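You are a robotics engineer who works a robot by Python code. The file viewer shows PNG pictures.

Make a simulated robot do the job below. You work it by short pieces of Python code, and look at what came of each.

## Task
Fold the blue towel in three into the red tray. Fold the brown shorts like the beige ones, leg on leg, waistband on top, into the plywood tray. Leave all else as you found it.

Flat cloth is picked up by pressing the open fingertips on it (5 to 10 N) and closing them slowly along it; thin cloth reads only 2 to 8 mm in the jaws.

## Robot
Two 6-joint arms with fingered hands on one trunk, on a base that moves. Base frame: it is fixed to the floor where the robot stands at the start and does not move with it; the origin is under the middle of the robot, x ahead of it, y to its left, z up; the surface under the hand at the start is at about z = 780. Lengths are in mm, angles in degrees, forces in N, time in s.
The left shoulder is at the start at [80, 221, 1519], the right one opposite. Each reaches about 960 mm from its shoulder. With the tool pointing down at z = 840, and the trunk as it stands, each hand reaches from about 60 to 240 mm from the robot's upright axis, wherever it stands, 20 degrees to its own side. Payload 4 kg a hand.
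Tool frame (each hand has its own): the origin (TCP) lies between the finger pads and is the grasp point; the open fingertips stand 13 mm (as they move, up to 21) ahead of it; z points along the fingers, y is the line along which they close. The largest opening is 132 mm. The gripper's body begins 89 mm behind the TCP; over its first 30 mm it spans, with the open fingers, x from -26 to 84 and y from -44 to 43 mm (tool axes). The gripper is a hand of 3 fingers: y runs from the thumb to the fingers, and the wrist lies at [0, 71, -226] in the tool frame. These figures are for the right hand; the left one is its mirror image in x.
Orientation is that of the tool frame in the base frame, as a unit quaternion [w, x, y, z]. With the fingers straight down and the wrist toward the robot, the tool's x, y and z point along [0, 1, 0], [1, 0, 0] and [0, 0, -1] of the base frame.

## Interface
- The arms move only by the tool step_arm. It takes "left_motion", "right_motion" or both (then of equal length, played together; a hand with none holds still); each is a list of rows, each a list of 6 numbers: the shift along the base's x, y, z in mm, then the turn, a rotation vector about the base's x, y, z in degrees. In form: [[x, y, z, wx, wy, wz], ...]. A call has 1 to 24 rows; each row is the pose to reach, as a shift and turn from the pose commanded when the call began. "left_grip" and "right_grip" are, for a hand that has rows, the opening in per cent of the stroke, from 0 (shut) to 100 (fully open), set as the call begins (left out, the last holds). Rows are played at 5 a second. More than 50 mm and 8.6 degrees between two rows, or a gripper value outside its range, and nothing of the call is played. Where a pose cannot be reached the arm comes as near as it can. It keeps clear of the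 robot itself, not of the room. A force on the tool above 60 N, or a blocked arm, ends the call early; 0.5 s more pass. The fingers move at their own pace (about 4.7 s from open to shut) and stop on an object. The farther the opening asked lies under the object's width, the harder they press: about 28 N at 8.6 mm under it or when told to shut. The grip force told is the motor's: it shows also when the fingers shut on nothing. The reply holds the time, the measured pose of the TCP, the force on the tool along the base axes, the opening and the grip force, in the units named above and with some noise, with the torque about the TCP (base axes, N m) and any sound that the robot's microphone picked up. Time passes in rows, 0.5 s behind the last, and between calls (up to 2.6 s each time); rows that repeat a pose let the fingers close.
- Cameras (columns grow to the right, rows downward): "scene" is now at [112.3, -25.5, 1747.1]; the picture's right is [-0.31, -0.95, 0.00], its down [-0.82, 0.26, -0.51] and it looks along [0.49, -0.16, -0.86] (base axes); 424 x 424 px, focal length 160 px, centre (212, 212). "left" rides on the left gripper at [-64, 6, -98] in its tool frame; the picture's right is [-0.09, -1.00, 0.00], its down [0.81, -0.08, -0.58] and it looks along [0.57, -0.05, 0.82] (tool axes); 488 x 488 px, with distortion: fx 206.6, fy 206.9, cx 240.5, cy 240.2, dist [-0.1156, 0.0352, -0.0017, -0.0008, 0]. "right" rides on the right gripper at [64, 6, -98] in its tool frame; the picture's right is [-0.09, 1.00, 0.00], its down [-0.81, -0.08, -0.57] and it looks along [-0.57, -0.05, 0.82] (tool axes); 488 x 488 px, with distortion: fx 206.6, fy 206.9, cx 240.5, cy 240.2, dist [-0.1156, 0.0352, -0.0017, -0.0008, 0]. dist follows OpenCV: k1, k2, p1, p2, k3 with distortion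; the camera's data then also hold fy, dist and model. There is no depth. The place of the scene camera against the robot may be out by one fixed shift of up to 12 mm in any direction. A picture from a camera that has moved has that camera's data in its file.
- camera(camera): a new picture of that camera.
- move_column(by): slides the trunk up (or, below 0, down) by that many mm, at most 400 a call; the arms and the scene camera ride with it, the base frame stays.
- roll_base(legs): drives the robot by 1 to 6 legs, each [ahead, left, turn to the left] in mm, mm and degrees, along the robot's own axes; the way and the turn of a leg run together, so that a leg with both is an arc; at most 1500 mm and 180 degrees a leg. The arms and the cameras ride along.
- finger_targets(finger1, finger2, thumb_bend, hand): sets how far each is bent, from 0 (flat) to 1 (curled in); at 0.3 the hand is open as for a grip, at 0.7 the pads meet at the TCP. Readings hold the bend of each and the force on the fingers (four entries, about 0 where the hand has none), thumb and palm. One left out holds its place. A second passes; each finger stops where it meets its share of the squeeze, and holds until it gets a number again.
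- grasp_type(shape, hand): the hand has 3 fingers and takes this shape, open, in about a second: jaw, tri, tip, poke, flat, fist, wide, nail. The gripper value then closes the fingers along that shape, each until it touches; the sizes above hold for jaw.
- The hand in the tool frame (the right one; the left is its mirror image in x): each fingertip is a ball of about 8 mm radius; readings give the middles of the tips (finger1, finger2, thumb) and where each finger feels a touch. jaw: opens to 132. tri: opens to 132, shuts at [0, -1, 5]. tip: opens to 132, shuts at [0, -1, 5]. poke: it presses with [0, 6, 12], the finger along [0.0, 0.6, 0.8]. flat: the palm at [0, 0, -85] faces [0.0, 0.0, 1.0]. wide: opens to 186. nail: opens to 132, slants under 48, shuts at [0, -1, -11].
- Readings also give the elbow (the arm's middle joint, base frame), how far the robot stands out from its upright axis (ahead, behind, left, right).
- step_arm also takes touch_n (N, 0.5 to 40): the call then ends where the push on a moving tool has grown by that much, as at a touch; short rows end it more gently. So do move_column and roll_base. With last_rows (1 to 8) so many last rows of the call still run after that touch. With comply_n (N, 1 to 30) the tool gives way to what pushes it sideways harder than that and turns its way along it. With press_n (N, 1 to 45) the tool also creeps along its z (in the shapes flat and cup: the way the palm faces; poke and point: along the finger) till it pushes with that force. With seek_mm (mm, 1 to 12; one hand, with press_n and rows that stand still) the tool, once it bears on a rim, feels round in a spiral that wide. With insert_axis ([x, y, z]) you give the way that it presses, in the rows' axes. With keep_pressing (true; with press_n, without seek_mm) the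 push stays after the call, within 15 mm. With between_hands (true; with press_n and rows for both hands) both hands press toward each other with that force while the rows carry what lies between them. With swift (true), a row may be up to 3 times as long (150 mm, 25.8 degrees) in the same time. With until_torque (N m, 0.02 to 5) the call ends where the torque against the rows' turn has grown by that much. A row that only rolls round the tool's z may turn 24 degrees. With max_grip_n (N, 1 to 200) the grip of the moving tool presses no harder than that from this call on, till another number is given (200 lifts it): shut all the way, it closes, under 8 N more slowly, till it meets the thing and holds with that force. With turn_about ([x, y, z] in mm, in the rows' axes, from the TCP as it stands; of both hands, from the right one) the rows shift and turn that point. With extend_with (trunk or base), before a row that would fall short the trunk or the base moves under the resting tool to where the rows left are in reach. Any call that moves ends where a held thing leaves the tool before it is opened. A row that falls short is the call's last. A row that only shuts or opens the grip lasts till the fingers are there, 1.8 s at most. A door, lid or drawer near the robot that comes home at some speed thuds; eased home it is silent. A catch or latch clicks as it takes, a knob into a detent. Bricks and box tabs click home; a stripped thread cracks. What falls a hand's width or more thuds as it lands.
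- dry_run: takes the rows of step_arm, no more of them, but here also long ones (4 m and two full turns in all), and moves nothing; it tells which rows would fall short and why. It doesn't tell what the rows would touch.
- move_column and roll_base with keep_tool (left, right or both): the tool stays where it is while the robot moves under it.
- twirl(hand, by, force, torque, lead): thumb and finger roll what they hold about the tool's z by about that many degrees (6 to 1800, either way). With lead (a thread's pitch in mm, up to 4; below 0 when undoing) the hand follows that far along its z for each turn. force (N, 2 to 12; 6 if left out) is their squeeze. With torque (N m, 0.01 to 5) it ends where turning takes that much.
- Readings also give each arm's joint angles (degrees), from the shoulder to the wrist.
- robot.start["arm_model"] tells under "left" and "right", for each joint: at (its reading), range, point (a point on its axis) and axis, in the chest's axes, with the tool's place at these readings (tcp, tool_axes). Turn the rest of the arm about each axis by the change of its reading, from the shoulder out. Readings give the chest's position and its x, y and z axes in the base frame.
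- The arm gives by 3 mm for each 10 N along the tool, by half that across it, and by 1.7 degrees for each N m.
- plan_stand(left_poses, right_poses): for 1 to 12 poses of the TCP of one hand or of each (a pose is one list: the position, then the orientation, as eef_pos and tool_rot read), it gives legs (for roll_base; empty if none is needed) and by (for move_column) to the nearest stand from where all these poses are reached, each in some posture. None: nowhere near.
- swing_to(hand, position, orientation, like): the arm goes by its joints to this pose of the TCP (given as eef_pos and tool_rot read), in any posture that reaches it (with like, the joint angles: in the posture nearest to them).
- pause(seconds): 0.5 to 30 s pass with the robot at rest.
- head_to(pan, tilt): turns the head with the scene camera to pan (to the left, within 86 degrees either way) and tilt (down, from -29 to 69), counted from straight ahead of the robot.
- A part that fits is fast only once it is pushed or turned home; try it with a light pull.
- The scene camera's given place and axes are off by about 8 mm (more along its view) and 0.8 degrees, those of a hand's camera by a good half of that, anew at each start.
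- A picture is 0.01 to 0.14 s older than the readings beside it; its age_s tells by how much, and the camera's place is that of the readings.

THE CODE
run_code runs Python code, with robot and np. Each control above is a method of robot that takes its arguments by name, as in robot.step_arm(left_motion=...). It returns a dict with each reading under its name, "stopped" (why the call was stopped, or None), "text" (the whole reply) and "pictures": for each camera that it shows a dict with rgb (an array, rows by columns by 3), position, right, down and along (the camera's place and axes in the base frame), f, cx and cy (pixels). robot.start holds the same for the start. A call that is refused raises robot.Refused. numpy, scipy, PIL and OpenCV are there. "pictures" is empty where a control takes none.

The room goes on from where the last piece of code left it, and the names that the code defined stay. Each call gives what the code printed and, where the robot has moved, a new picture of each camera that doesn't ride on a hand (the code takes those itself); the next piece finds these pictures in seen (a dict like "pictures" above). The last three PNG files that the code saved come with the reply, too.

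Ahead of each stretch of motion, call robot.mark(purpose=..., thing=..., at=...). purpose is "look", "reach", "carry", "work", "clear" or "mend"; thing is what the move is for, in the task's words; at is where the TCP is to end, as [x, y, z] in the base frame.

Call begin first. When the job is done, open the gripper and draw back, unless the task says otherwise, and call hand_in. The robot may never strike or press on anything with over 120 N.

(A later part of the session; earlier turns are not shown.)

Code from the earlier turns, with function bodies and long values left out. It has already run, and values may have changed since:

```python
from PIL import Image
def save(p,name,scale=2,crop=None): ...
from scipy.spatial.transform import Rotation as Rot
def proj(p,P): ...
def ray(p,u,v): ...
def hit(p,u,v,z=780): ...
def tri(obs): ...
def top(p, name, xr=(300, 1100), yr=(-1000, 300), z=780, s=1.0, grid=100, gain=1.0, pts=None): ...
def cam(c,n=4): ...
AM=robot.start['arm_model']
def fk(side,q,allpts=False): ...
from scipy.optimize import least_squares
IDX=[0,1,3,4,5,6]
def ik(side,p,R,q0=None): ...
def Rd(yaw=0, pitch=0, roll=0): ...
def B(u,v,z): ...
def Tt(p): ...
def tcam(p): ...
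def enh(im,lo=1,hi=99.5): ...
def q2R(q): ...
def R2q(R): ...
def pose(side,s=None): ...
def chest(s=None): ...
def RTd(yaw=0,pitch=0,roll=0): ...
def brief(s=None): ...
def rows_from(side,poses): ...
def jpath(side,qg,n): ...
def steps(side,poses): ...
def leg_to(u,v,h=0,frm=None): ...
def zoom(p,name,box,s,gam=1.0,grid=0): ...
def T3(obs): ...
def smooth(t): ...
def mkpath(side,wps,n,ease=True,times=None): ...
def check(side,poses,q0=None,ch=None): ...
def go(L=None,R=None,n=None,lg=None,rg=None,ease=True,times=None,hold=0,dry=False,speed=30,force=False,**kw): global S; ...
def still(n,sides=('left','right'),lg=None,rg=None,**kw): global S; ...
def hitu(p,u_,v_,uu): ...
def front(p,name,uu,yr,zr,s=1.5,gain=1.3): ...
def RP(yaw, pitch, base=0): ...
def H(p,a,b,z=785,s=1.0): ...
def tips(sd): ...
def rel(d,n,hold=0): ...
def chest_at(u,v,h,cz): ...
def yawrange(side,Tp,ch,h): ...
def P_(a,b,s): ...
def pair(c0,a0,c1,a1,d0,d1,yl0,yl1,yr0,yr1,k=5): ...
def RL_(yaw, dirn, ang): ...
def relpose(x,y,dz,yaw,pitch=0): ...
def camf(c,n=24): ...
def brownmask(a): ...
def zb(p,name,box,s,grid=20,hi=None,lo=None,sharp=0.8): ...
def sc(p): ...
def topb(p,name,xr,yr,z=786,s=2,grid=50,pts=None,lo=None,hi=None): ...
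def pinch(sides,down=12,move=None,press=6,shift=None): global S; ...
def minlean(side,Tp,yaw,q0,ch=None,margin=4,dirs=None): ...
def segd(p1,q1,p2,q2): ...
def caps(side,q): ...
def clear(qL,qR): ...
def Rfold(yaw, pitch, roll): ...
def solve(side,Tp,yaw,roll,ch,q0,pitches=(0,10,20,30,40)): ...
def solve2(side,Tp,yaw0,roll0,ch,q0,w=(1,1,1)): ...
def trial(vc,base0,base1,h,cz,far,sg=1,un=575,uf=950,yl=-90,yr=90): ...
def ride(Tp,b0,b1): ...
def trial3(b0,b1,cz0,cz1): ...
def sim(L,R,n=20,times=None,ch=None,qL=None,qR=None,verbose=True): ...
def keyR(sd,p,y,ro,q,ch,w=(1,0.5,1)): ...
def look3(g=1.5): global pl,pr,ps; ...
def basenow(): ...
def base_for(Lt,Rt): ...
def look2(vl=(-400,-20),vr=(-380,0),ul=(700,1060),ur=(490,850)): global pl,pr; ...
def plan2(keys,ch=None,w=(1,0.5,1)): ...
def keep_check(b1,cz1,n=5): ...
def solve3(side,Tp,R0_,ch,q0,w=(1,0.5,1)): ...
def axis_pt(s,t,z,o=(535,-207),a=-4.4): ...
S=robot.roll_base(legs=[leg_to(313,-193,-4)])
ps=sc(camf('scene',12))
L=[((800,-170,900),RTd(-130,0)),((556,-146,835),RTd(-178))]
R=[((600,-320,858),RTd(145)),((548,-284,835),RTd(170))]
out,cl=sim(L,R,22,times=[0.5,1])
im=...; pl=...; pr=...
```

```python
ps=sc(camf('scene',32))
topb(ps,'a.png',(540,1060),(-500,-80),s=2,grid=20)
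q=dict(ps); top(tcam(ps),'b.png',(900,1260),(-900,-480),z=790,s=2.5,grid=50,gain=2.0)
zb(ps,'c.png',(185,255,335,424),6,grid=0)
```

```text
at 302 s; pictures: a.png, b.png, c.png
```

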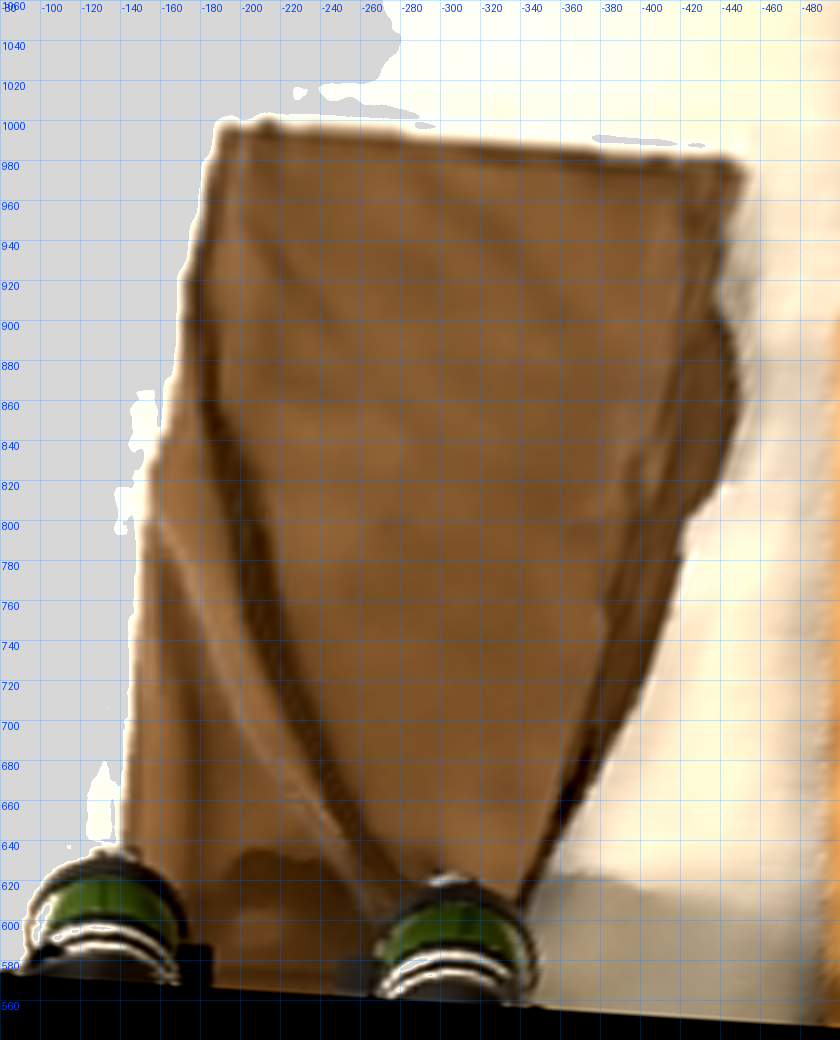

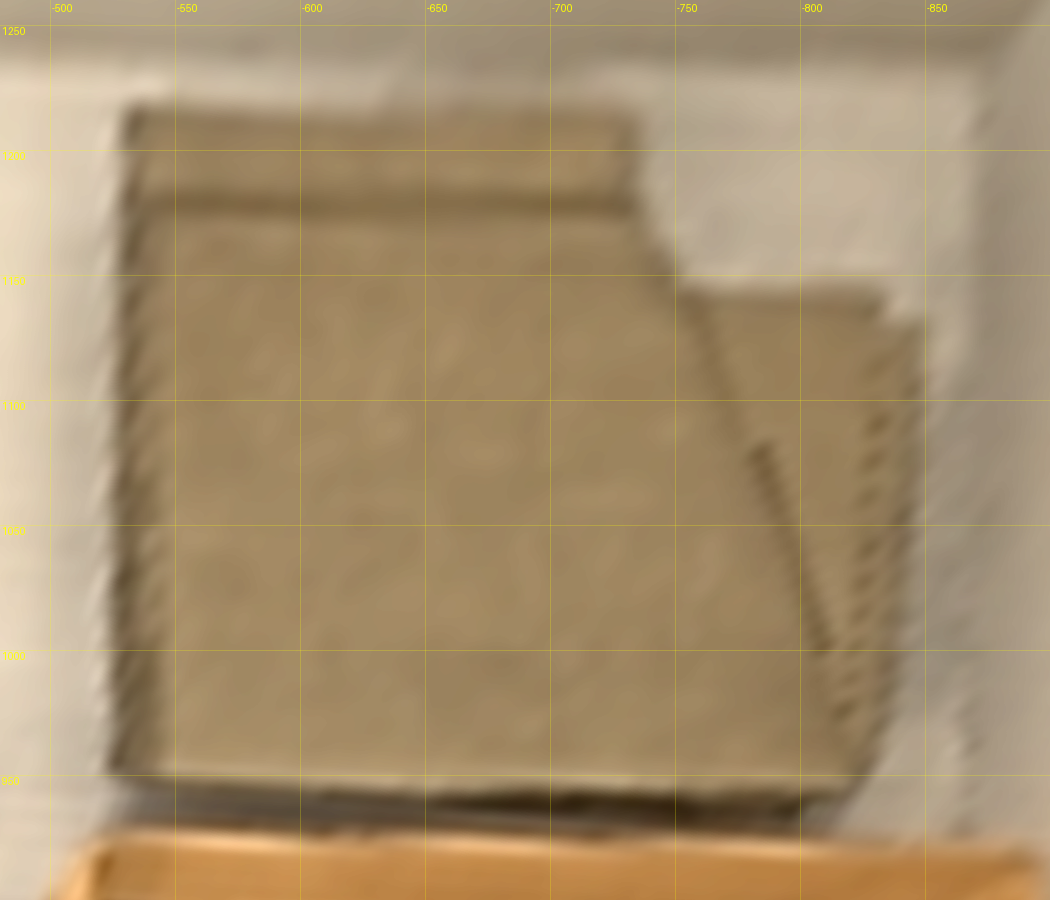

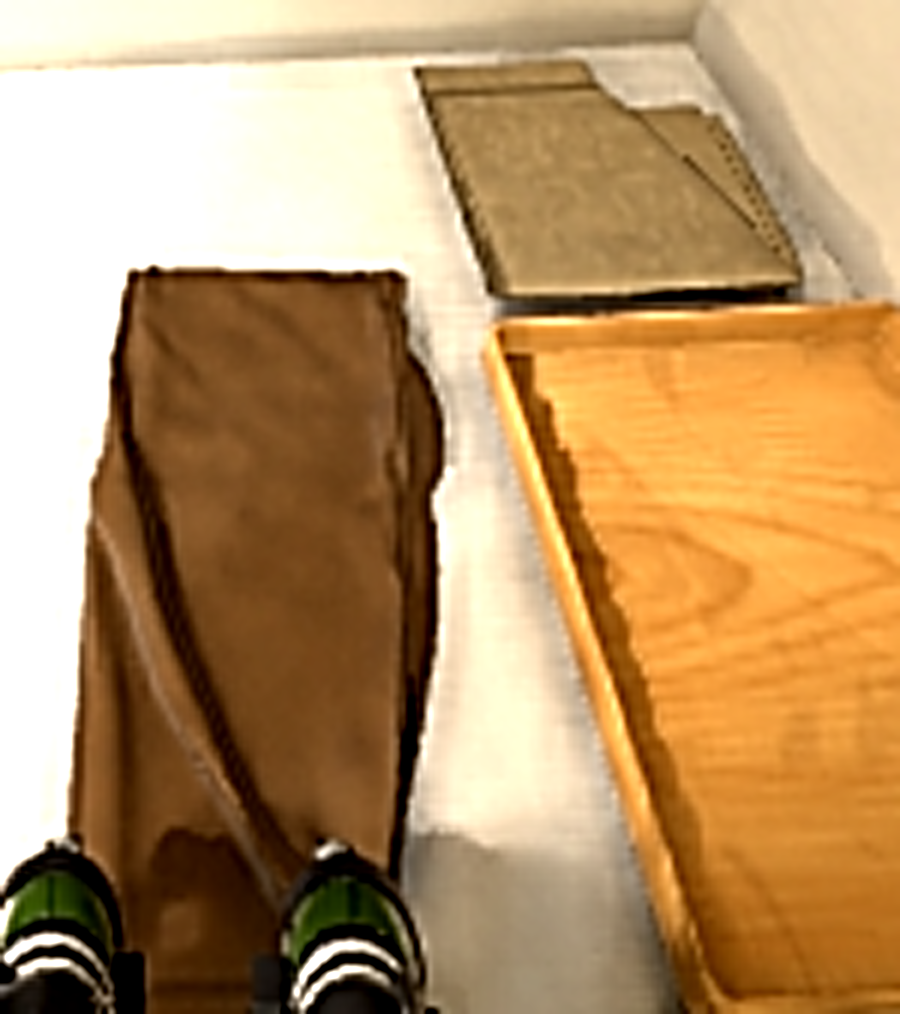

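```python
L=[((551,-157,813),RTd(-180,-2))]; R=[((547,-284,813),RTd(173,-2))]
out,cl=sim(L,R,4)
robot.mark(purpose='reach',thing='brown shorts',at=list(B(568,-157,798)))
if min(cl)>3 and go(L=L,R=R,n=3):
    pinch(('left','right'),down=13,move={'left':-1.0,'right':-1.0},press=7)
    pl=camf('left',8); pr=camf('right',8)
    im=np.concatenate([pl['rgb'],pr['rgb']],1); Image.fromarray(np.clip(im*1.6,0,255).astype(np.uint8)).resize((1464,732),Image.BICUBIC).save('c.png')
    zb(pl,'a.png',(150,120,370,340),4,grid=0); zb(pr,'b.png',(130,120,350,340),4,grid=0)
```

```text
errL [0 0 0 0]
errR [0 0 0 0]
clear [20 19 18 17]
qL [ -64.  -30.    0.  123.  -39.  -78. -109.] qR [ -61.  -32.    0.  124.  -38.  -75. -111.]
t 303.0 stopped None base(T) [ 311. -197.] head -3.4 chest z 1399.8
  left T [ 550.8 -157.2  812.3] yaw 179.9 z [ 0.04  0.   -1.  ] F [0.6 0.1 0.5] gap 44.5 grip 0.0 ff [0.0, 0.0, 0.0, 0.0, 0.1, 0.1] q [ -66  -30    0  123  -40  -78 -108]
  right T [ 547.3 -284.1  812.8] yaw 173.1 z [ 0.03  0.   -1.  ] F [0.3 0.5 0.9] gap 43.3 grip 0.1 ff [0.1, 0.0, 0.0, 0.0, 0.0, 0.1] q [ -62  -33    0  124  -39  -75 -110]
   ["left joints allow a turn about the tool's z of: [40.0, -30.0]", "right joints allow a turn about the tool's z of: [30.0, -40.0]"]
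t 304.5 stopped None base(T) [ 311. -197.] head -3.4 chest z 1399.7
  left T [ 551.2 -157.2  796.6] yaw -179.9 z [ 0.05 -0.   -1.  ] F [-0.2  1.3  7.6] gap 44.9 grip 0.0 ff [0.0, 0.0, 0.0, 0.0, 0.1, 0.0] q [ -66  -30    0  120  -41  -76 -105]
  right T [ 547.  -284.   798.5] yaw 173.1 z [ 0.04  0.   -1.  ] F [ 0.2 -0.4  0.8] gap 45.2 grip 0.2 ff [0.0, 0.0, 0.0, 0.2, 0.0, 0.0] q [ -62  -32    0  122  -39  -73 -108]
   ["left joints allow a turn about the tool's z of: [40.0, -30.0]", "right joints allow a turn about the tool's z of: [30.0, -40.0]"]
t 307.4 stopped None base(T) [ 311. -197.] head -3.4 chest z 1399.7
  left T [ 571.5 -158.6  798.1] yaw 180.0 z [ 0.04 -0.   -1.  ] F [-1.2 -2.1  6. ] gap 1.2 grip 27.7 ff [0.1, 0.0, 0.0, 0.1, 0.0, 0.0] q [ -60  -29    0  120  -39  -73 -110]
  right T [ 568.  -286.3  796.8] yaw 173.2 z [ 0.04  0.   -1.  ] F [-0.3  1.3  3.5] gap 10.1 grip 28.3 ff [0.0, 0.0, 0.0, 0.1, 0.0, 0.0] q [ -56  -31    0  121  -38  -70 -114]
   ["left joints allow a turn about the tool's z of: [40.0, -30.0]", "right joints allow a turn about the tool's z of: [30.0, -40.0]"]
at 308 s; pictures: scene, c.png, a.png, b.png
```

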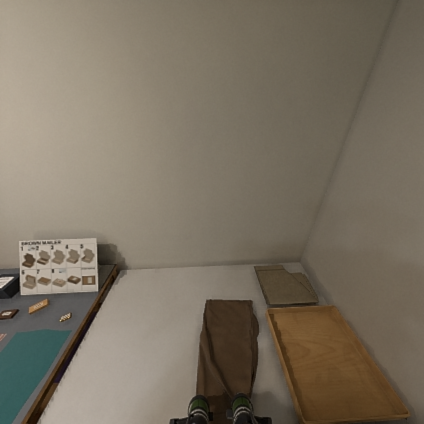

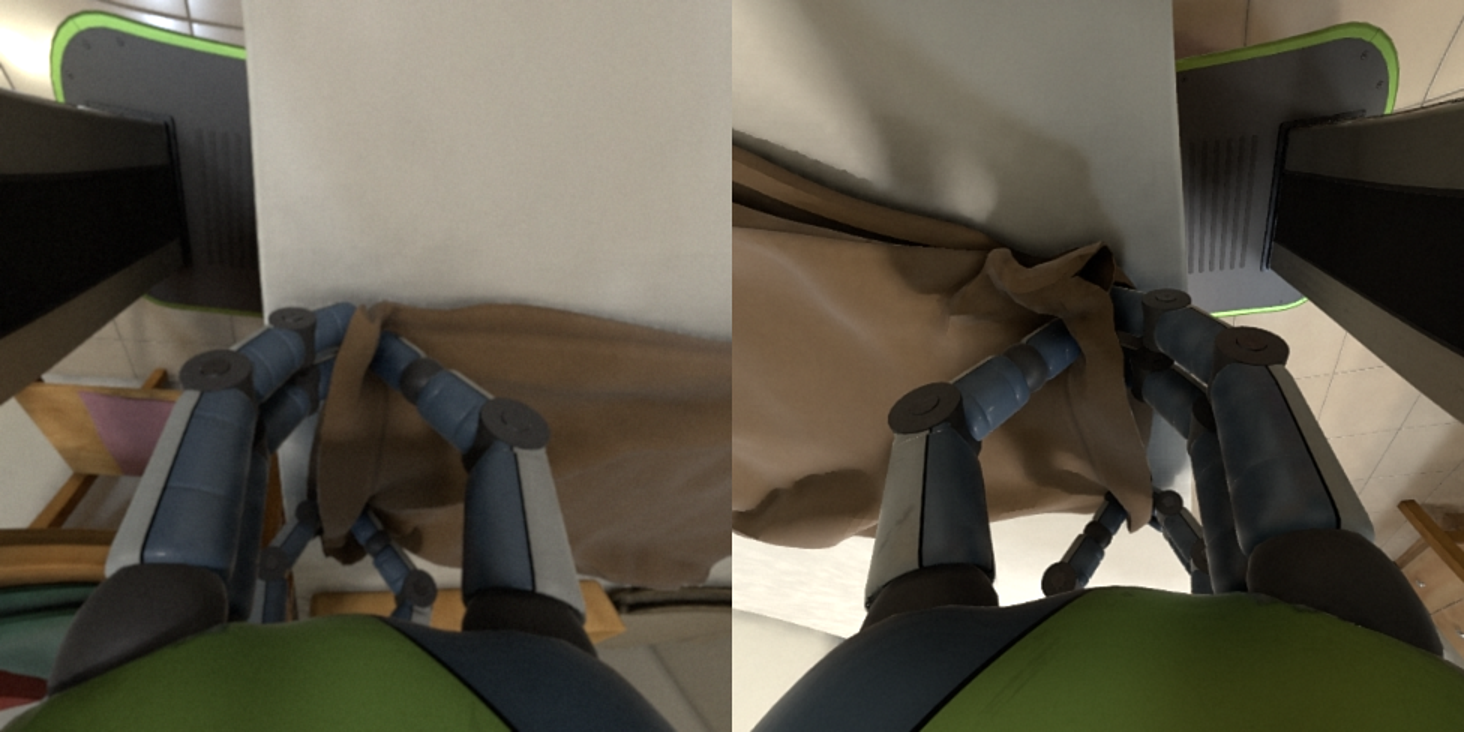

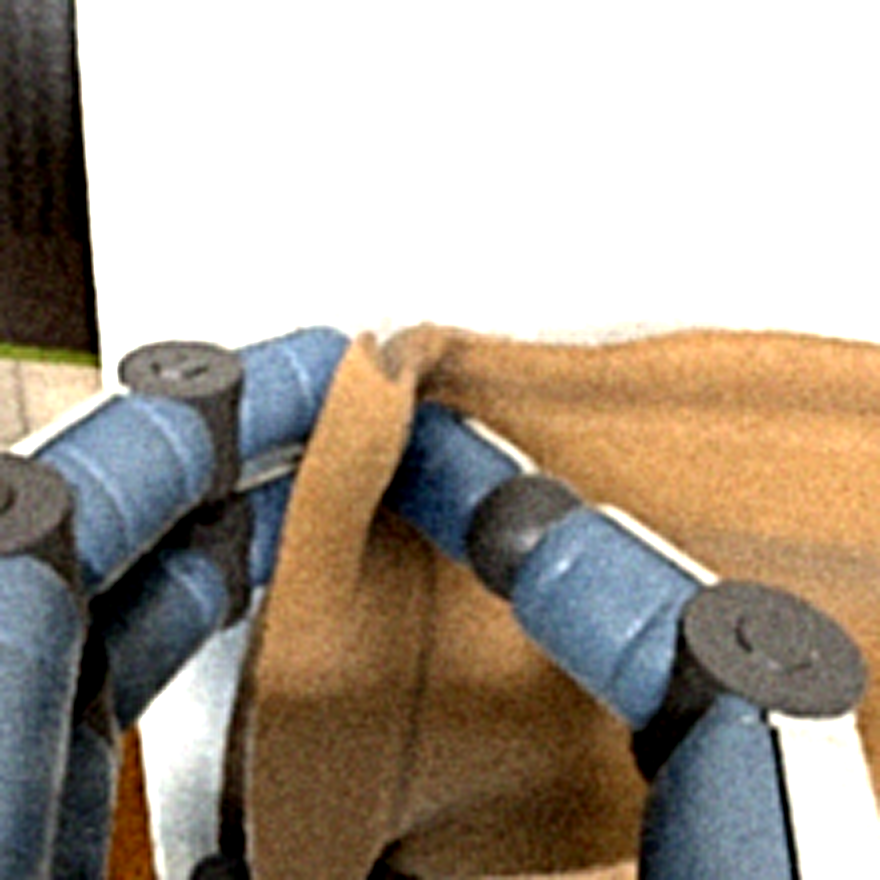

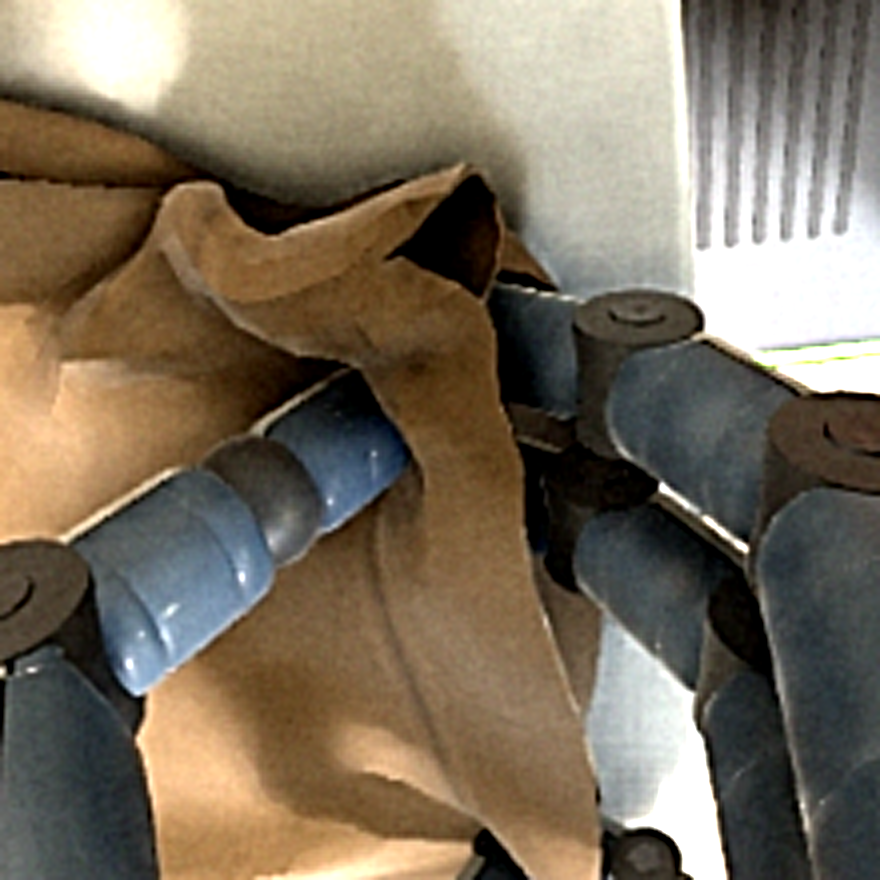

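```python
gL=Tt(pose('left')[0]); gR=Tt(pose('right')[0]); ax=np.array([np.cos(np.radians(-3.6)),np.sin(np.radians(-3.6)),0])
def wf(keys,spread=0):
    L=[];R=[];ql=S['left_joint angles'];qr=S['right_joint angles']; ch=chest()
    for s_,z,pit in keys:
        l=gL+ax*s_+[0,spread/2,0]; l[2]=z; r=gR+ax*s_-[0,spread/2,0]; r[2]=z
        Rl,ql,e,rv=solve3('left',l,RP(-178,pit),ch,ql); Rr,qr,e2,rv2=solve3('right',r,RP(171,pit),ch,qr)
        L.append((tuple(l),Rl)); R.append((tuple(r),Rr)); print(s_,z,round(e),rv.round(),round(e2),rv2.round(),round(clear(ql,qr)))
    return L,R
L,R=wf([(30,860,0),(115,925,0)],spread=4)
out,cl=sim(L,R,12)
robot.mark(purpose='work',thing='brown shorts',at=list(B(*L[-1][0])))
if min(cl)>3 and go(L=L,R=R,n=12):
    look3()
```

```text
30 860 0 [0. 0. 0.] 0 [ 0. -0. -0.] 18
115 925 0 [-0.  0. -0.] 0 [ 0. -0. -0.] 18
errL [0 0 0 0 0 0 0 0 0 0 0 0]
errR [0 0 0 0 0 0 0 0 0 0 0 0]
clear [20 20 19 19 18 19 19 19 19 19 18 18]
qL [ -37.  -11.    0.  129.  -26.  -87. -143.] qR [ -33.  -13.    0.  130.  -24.  -85. -146.]
t 310.4 stopped None base(T) [ 311. -197.] head -3.4 chest z 1399.7
  left T [ 687.4 -164.   922.6] yaw -178.2 z [-0. -0. -1.] F [ 0.  -6.4 -0.2] gap 0.8 grip 27.9 ff [0.0, 0.1, 0.1, 0.1, 0.0, 0.0] q [ -38  -12    0  130  -26  -86 -143]
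  right T [ 683.9 -294.6  923.3] yaw 171.1 z [-0. -0. -1.] F [-0.6  5.1 -0.1] gap 9.0 grip 27.7 ff [0.0, 0.0, 0.1, 0.0, 0.1, 0.0] q [ -34  -13    0  130  -24  -85 -146]
   ["left joints allow a turn about the tool's z of: [20.0, -30.0]", "right joints allow a turn about the tool's z of: [30.0, -20.0]"]
at 310 s; pictures: scene, c.png, b.png
```

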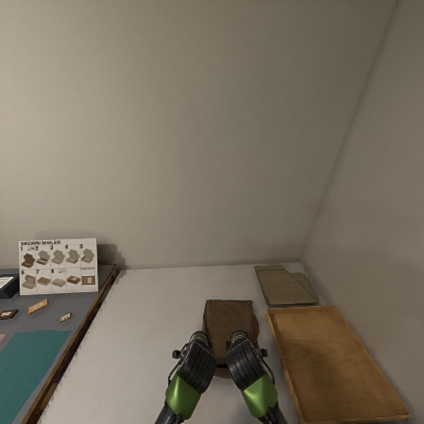

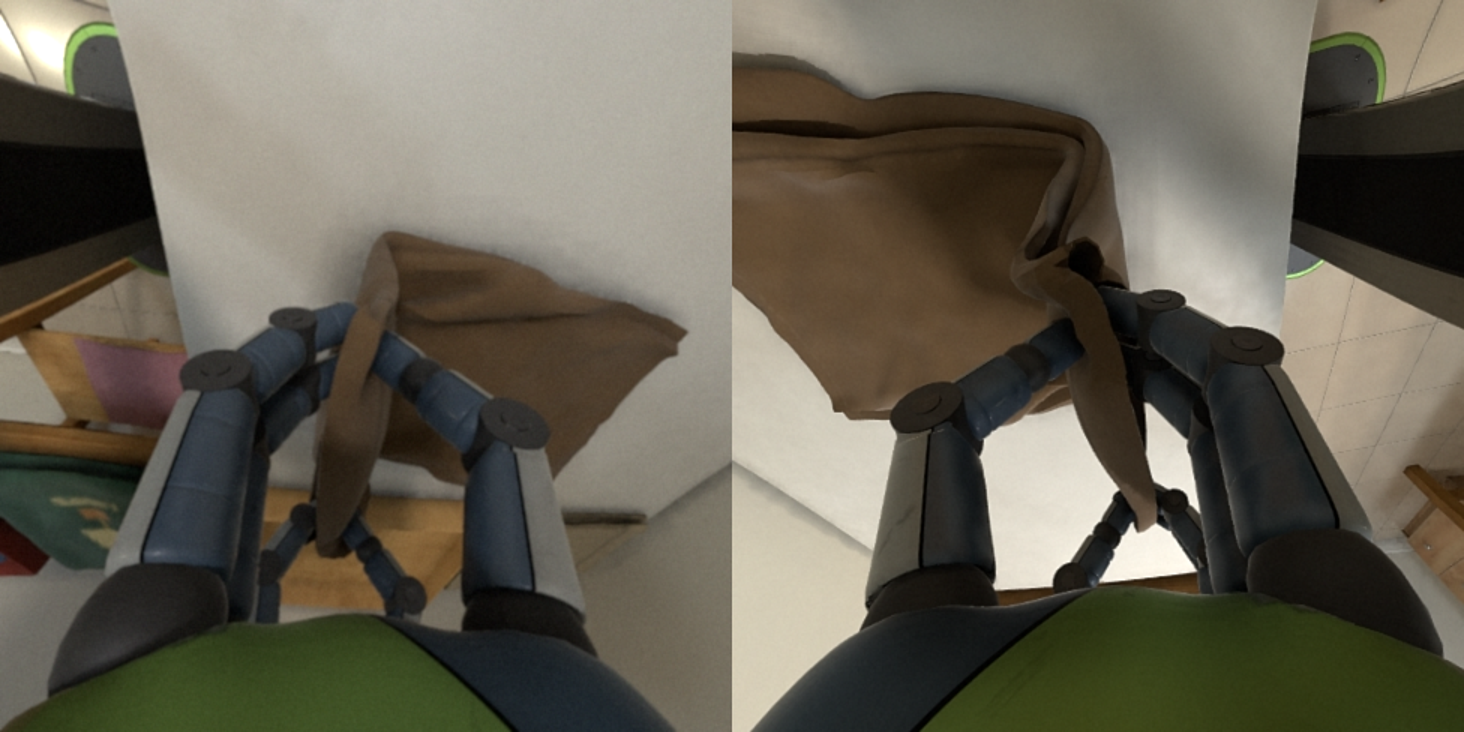

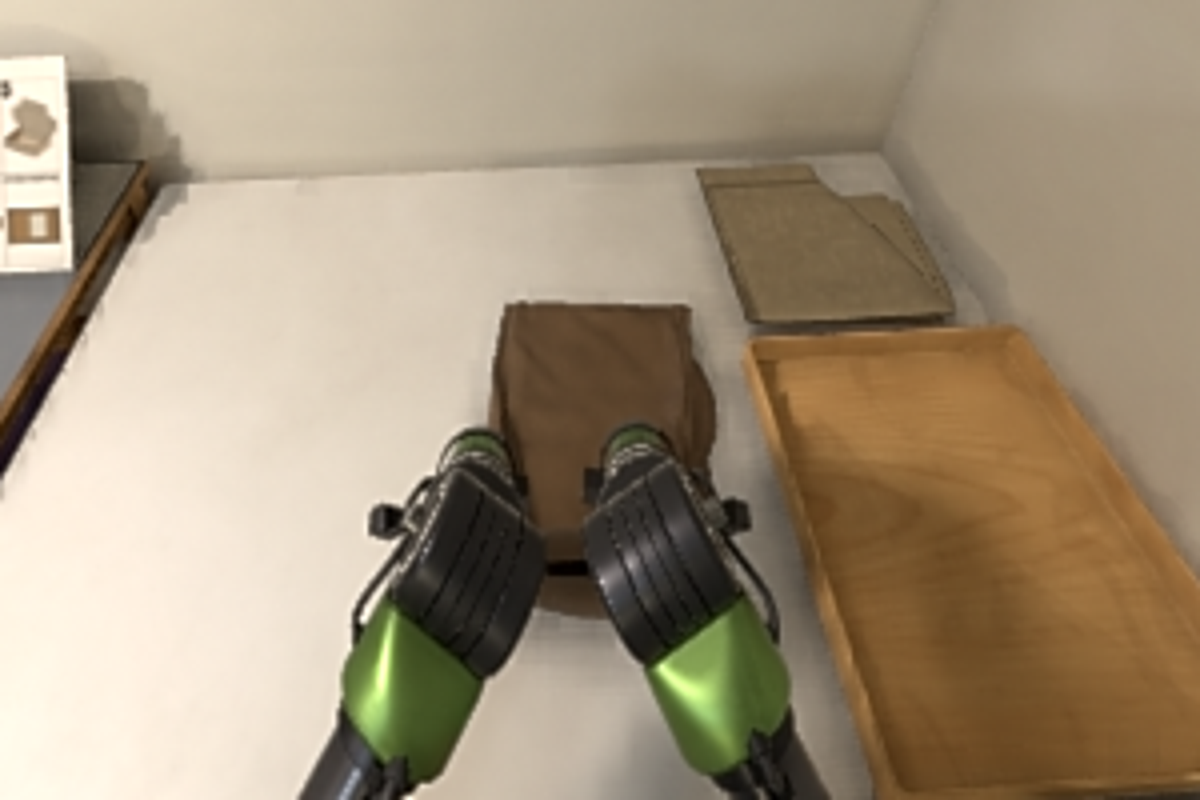

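```python
L,R=wf([(215,935,0),(315,888,0),(385,838,0)],spread=1)
out,cl=sim(L,R,16)
robot.mark(purpose='work',thing='brown shorts',at=list(B(*L[-1][0])))
if min(cl)>3 and go(L=L,R=R,n=16):
    ps=sc(camf('scene',16)); pl=camf('left',12); pr=camf('right',12)
    topb(ps,'a.png',(700,1100),(-500,-80),s=2,grid=20)
    topb(pr,'b.png',(740,1100),(-500,-100),s=2.4,grid=20)
    im=np.concatenate([pl['rgb'],pr['rgb']],1); Image.fromarray(np.clip(im*1.6,0,255).astype(np.uint8)).resize((1464,732),Image.BICUBIC).save('c.png')
```

```text
215 935 0 [-0. -0. -0.] 0 [-0. -0.  0.] 15
315 888 0 [-0. -0. -0.] 0 [0. 0. 0.] 15
385 838 0 [-0.  0.  0.] 0 [ 0. -0.  0.] 15
errL [0 0 0 0 0 0 0 0 0 0 0 0 0 0 0 0]
errR [0 0 0 0 0 0 0 0 0 0 0 0 0 0 0 0]
clear [17 17 16 16 15 15 15 15 15 15 15 15 15 15 15 15]
qL [ -19.   23.    0.   73.  -18.  -59. -151.] qR [ -17.   22.    0.   73.  -17.  -59. -154.]
t 314.1 stopped None base(T) [ 311. -197.] head -3.4 chest z 1399.7
  left T [ 955.4 -182.   838. ] yaw -177.7 z [-0.01 -0.   -1.  ] F [ 0.  -3.6  0.3] gap 0.8 grip 28.3 ff [0.0, 0.0, 0.0, 0.1, 0.0, 0.0] q [ -19   22    0   75  -18  -60 -151]
  right T [ 951.9 -311.7  837.7] yaw 170.9 z [ 0.  0. -1.] F [-0.8  3.   0.7] gap 9.0 grip 27.8 ff [0.0, 0.0, 0.1, 0.0, 0.0, 0.0] q [ -17   21    0   75  -17  -60 -153]
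   ["left joints allow a turn about the tool's z of: [10.0, -30.0]", "right joints allow a turn about the tool's z of: [30.0, -10.0]"]
at 314 s; pictures: scene, a.png, b.png, c.png
```

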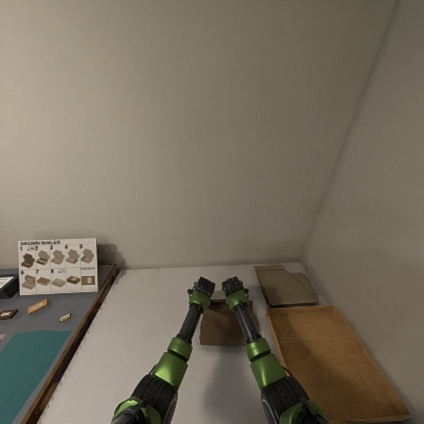

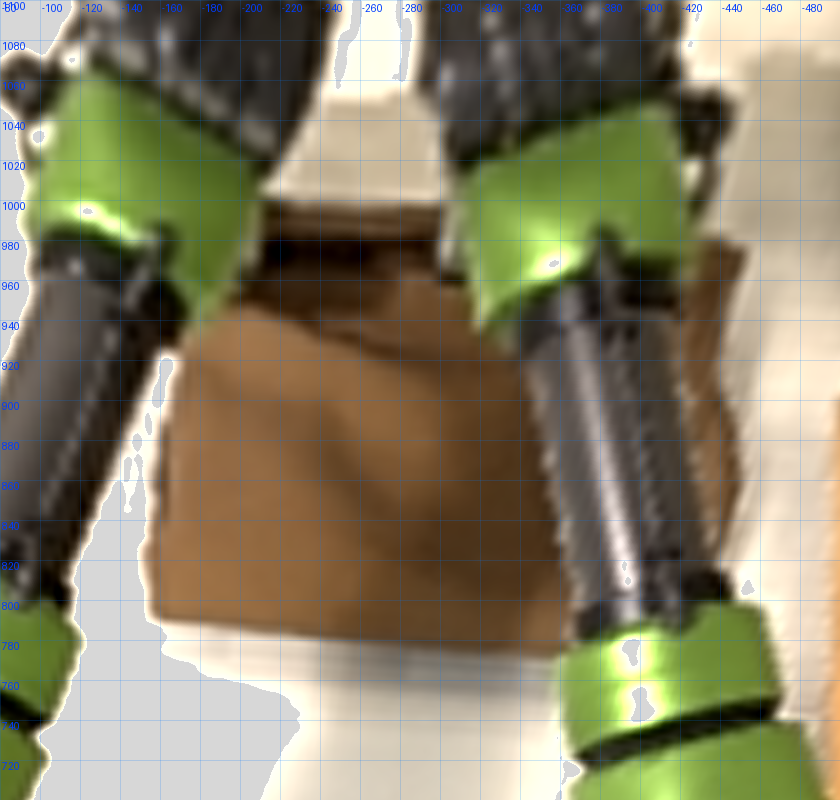

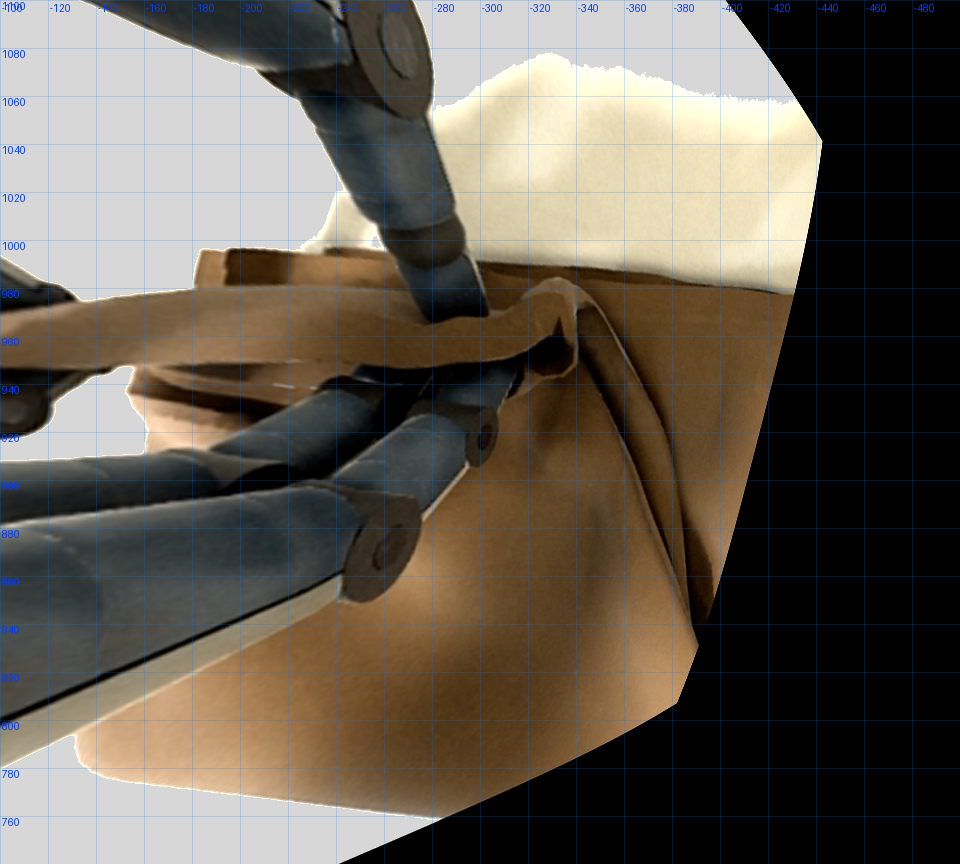

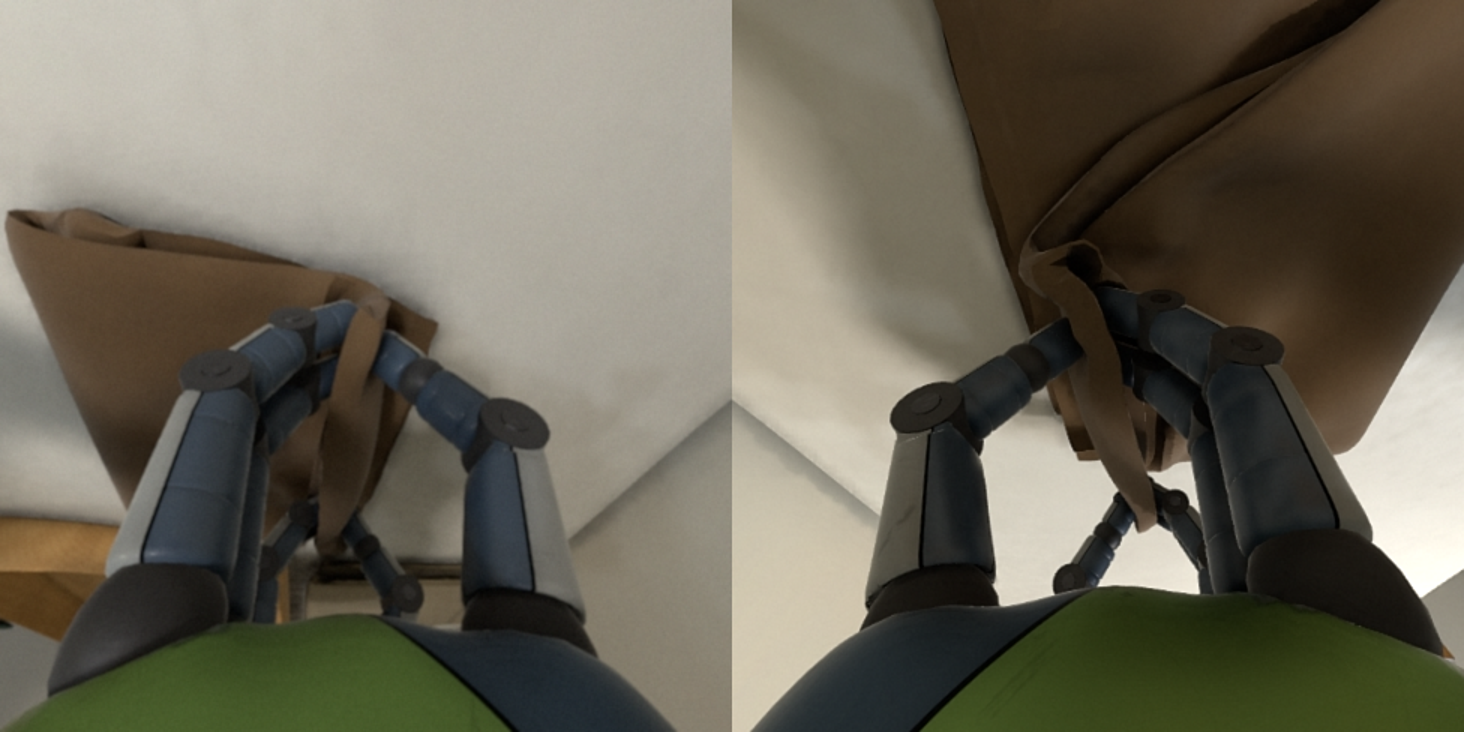

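```python
L,R=wf([(414,820,0)],spread=0)
robot.mark(purpose='work',thing='brown shorts',at=list(B(*L[-1][0])))
go(L=L,R=R,n=4)
L,R=wf([(426,818,0)],spread=0)
go(L=L,R=R,n=6,lg=22,rg=26,ease=False)
pl=camf('left',8); pr=camf('right',8)
im=np.concatenate([pl['rgb'],pr['rgb']],1); Image.fromarray(np.clip(im*1.6,0,255).astype(np.uint8)).resize((1464,732),Image.BICUBIC).save('c.png')
ps=sc(camf('scene',12)); topb(ps,'a.png',(700,1100),(-500,-80),s=2,grid=20)
```

```text
414 820 0 [-0. -0. -0.] 0 [ 0. -0.  0.] 14
t 315.6 stopped None base(T) [ 311. -197.] head -3.4 chest z 1399.7
  left T [ 984.1 -183.7  819.6] yaw -178.2 z [-0.    0.01 -1.  ] F [-1.  -3.1  0.8] gap 0.8 grip 27.8 ff [0.1, 0.0, 0.0, 0.0, 0.0, 0.0] q [ -18   27    0   64  -19  -54 -150]
  right T [ 980.6 -312.5  820.6] yaw 170.8 z [ 0. -0. -1.] F [-1.2  2.7  0.5] gap 9.0 grip 27.8 ff [0.1, 0.1, 0.0, 0.0, 0.1, 0.0] q [ -17   26    0   64  -18  -54 -152]
   ["left joints allow a turn about the tool's z of: [10.0, -20.0]", "right joints allow a turn about the tool's z of: [30.0, -10.0]"]
426 818 0 [ 0. -0. -0.] 0 [-0. -0.  0.] 14
t 318.1 stopped None base(T) [ 311. -197.] head -3.4 chest z 1399.7
  left T [ 996.8 -184.7  818.1] yaw -177.7 z [ 0. -0. -1.] F [ 0.1 -0.3  0.1] gap 29.6 grip 0.2 ff [0.0, 0.0, 0.1, 0.0, 0.0, 0.0] q [ -18   29    0   60  -19  -53 -149]
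  right T [ 993.4 -313.6  818.7] yaw 170.7 z [ 0. -0. -1.] F [0.2 0.6 0.5] gap 27.3 grip 0.6 ff [0.1, 0.0, 0.0, 0.0, 0.0, 0.0] q [ -16   29    0   60  -18  -52 -152]
   ["left joints allow a turn about the tool's z of: [10.0, -20.0]", "right joints allow a turn about the tool's z of: [30.0, -10.0]"]
at 318 s; pictures: scene, c.png, a.png
```

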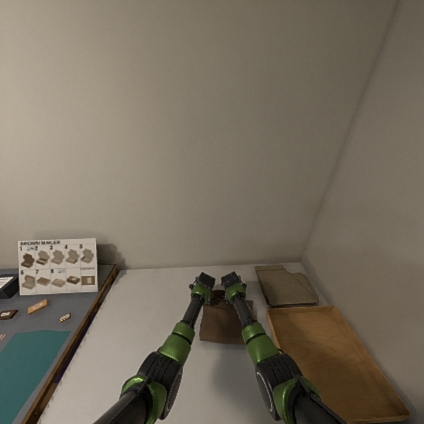

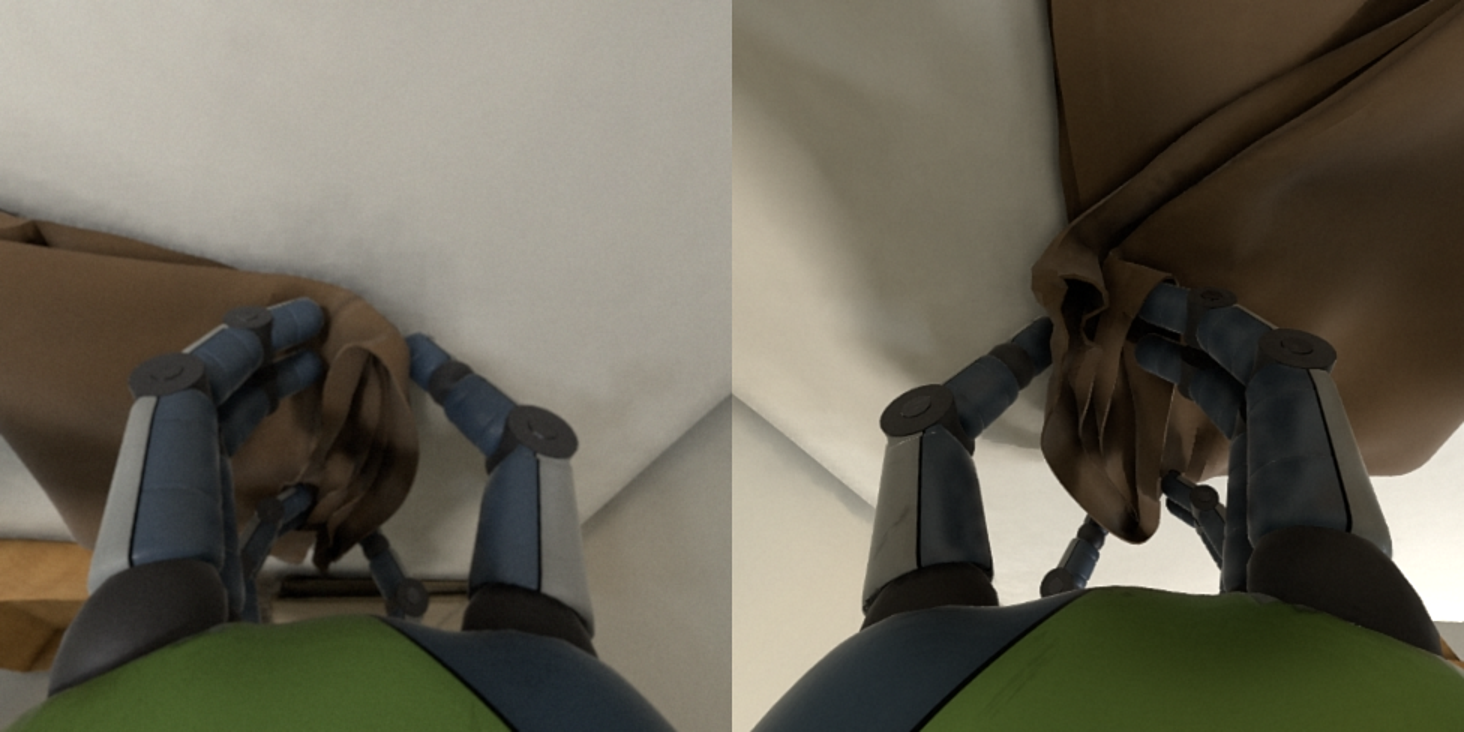

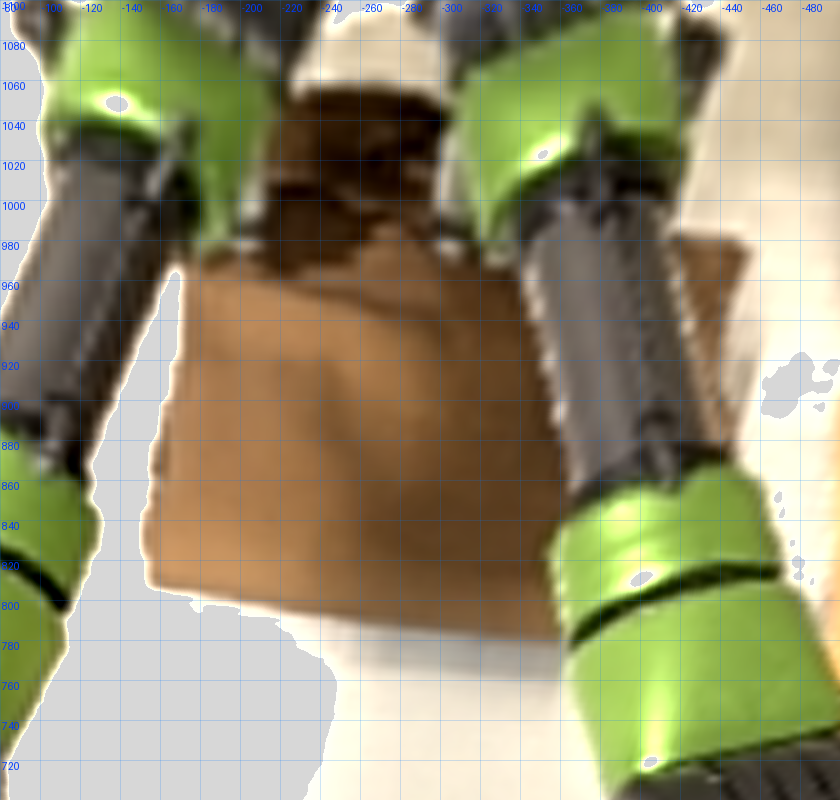

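```python
L,R=wf([(452,823,0),(480,828,0),(488,875,0)],spread=6)
robot.mark(purpose='work',thing='brown shorts',at=list(B(*L[-1][0])))
go(L=L,R=R,n=10,times=[0.35,0.65,1])
pl=camf('left',10); pr=camf('right',10)
im=np.concatenate([pl['rgb'],pr['rgb']],1); Image.fromarray(np.clip(im*1.6,0,255).astype(np.uint8)).resize((1464,732),Image.BICUBIC).save('c.png')
ps=sc(camf('scene',12)); topb(ps,'a.png',(700,1100),(-500,-80),s=2,grid=20)
topb(pr,'b.png',(740,1100),(-500,-100),z=795,s=2.4,grid=20)
```

```text
452 823 0 [-0. -0. -0.] 0 [ 0. -0.  0.] 20
480 828 0 [-0.  0.  0.] 0 [ 0. -0.  0.] 20
488 875 0 [0. 0. 0.] 0 [ 0. -0. -0.] 20
t 320.5 stopped None base(T) [ 311. -197.] head -3.4 chest z 1399.7
  left T [1058.5 -186.8  875.2] yaw -178.2 z [ 0.01 -0.   -1.  ] F [ 0.  -0.5 -0.3] gap 29.6 grip 0.1 ff [0.0, 0.1, 0.1, 0.1, 0.0, 0.0] q [ -16   40    0   50  -17  -53 -153]
  right T [1055.1 -319.6  874.1] yaw 171.3 z [ 0.    0.01 -1.  ] F [-0.6  0.1  0.1] gap 35.1 grip 0.1 ff [0.0, 0.0, 0.1, 0.0, 0.0, 0.0] q [ -14   40    0   50  -15  -53 -155]
   ["left joints allow a turn about the tool's z of: [10.0, -30.0]", "right joints allow a turn about the tool's z of: [30.0, -10.0]"]
at 321 s; pictures: scene, c.png, a.png, b.png
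```

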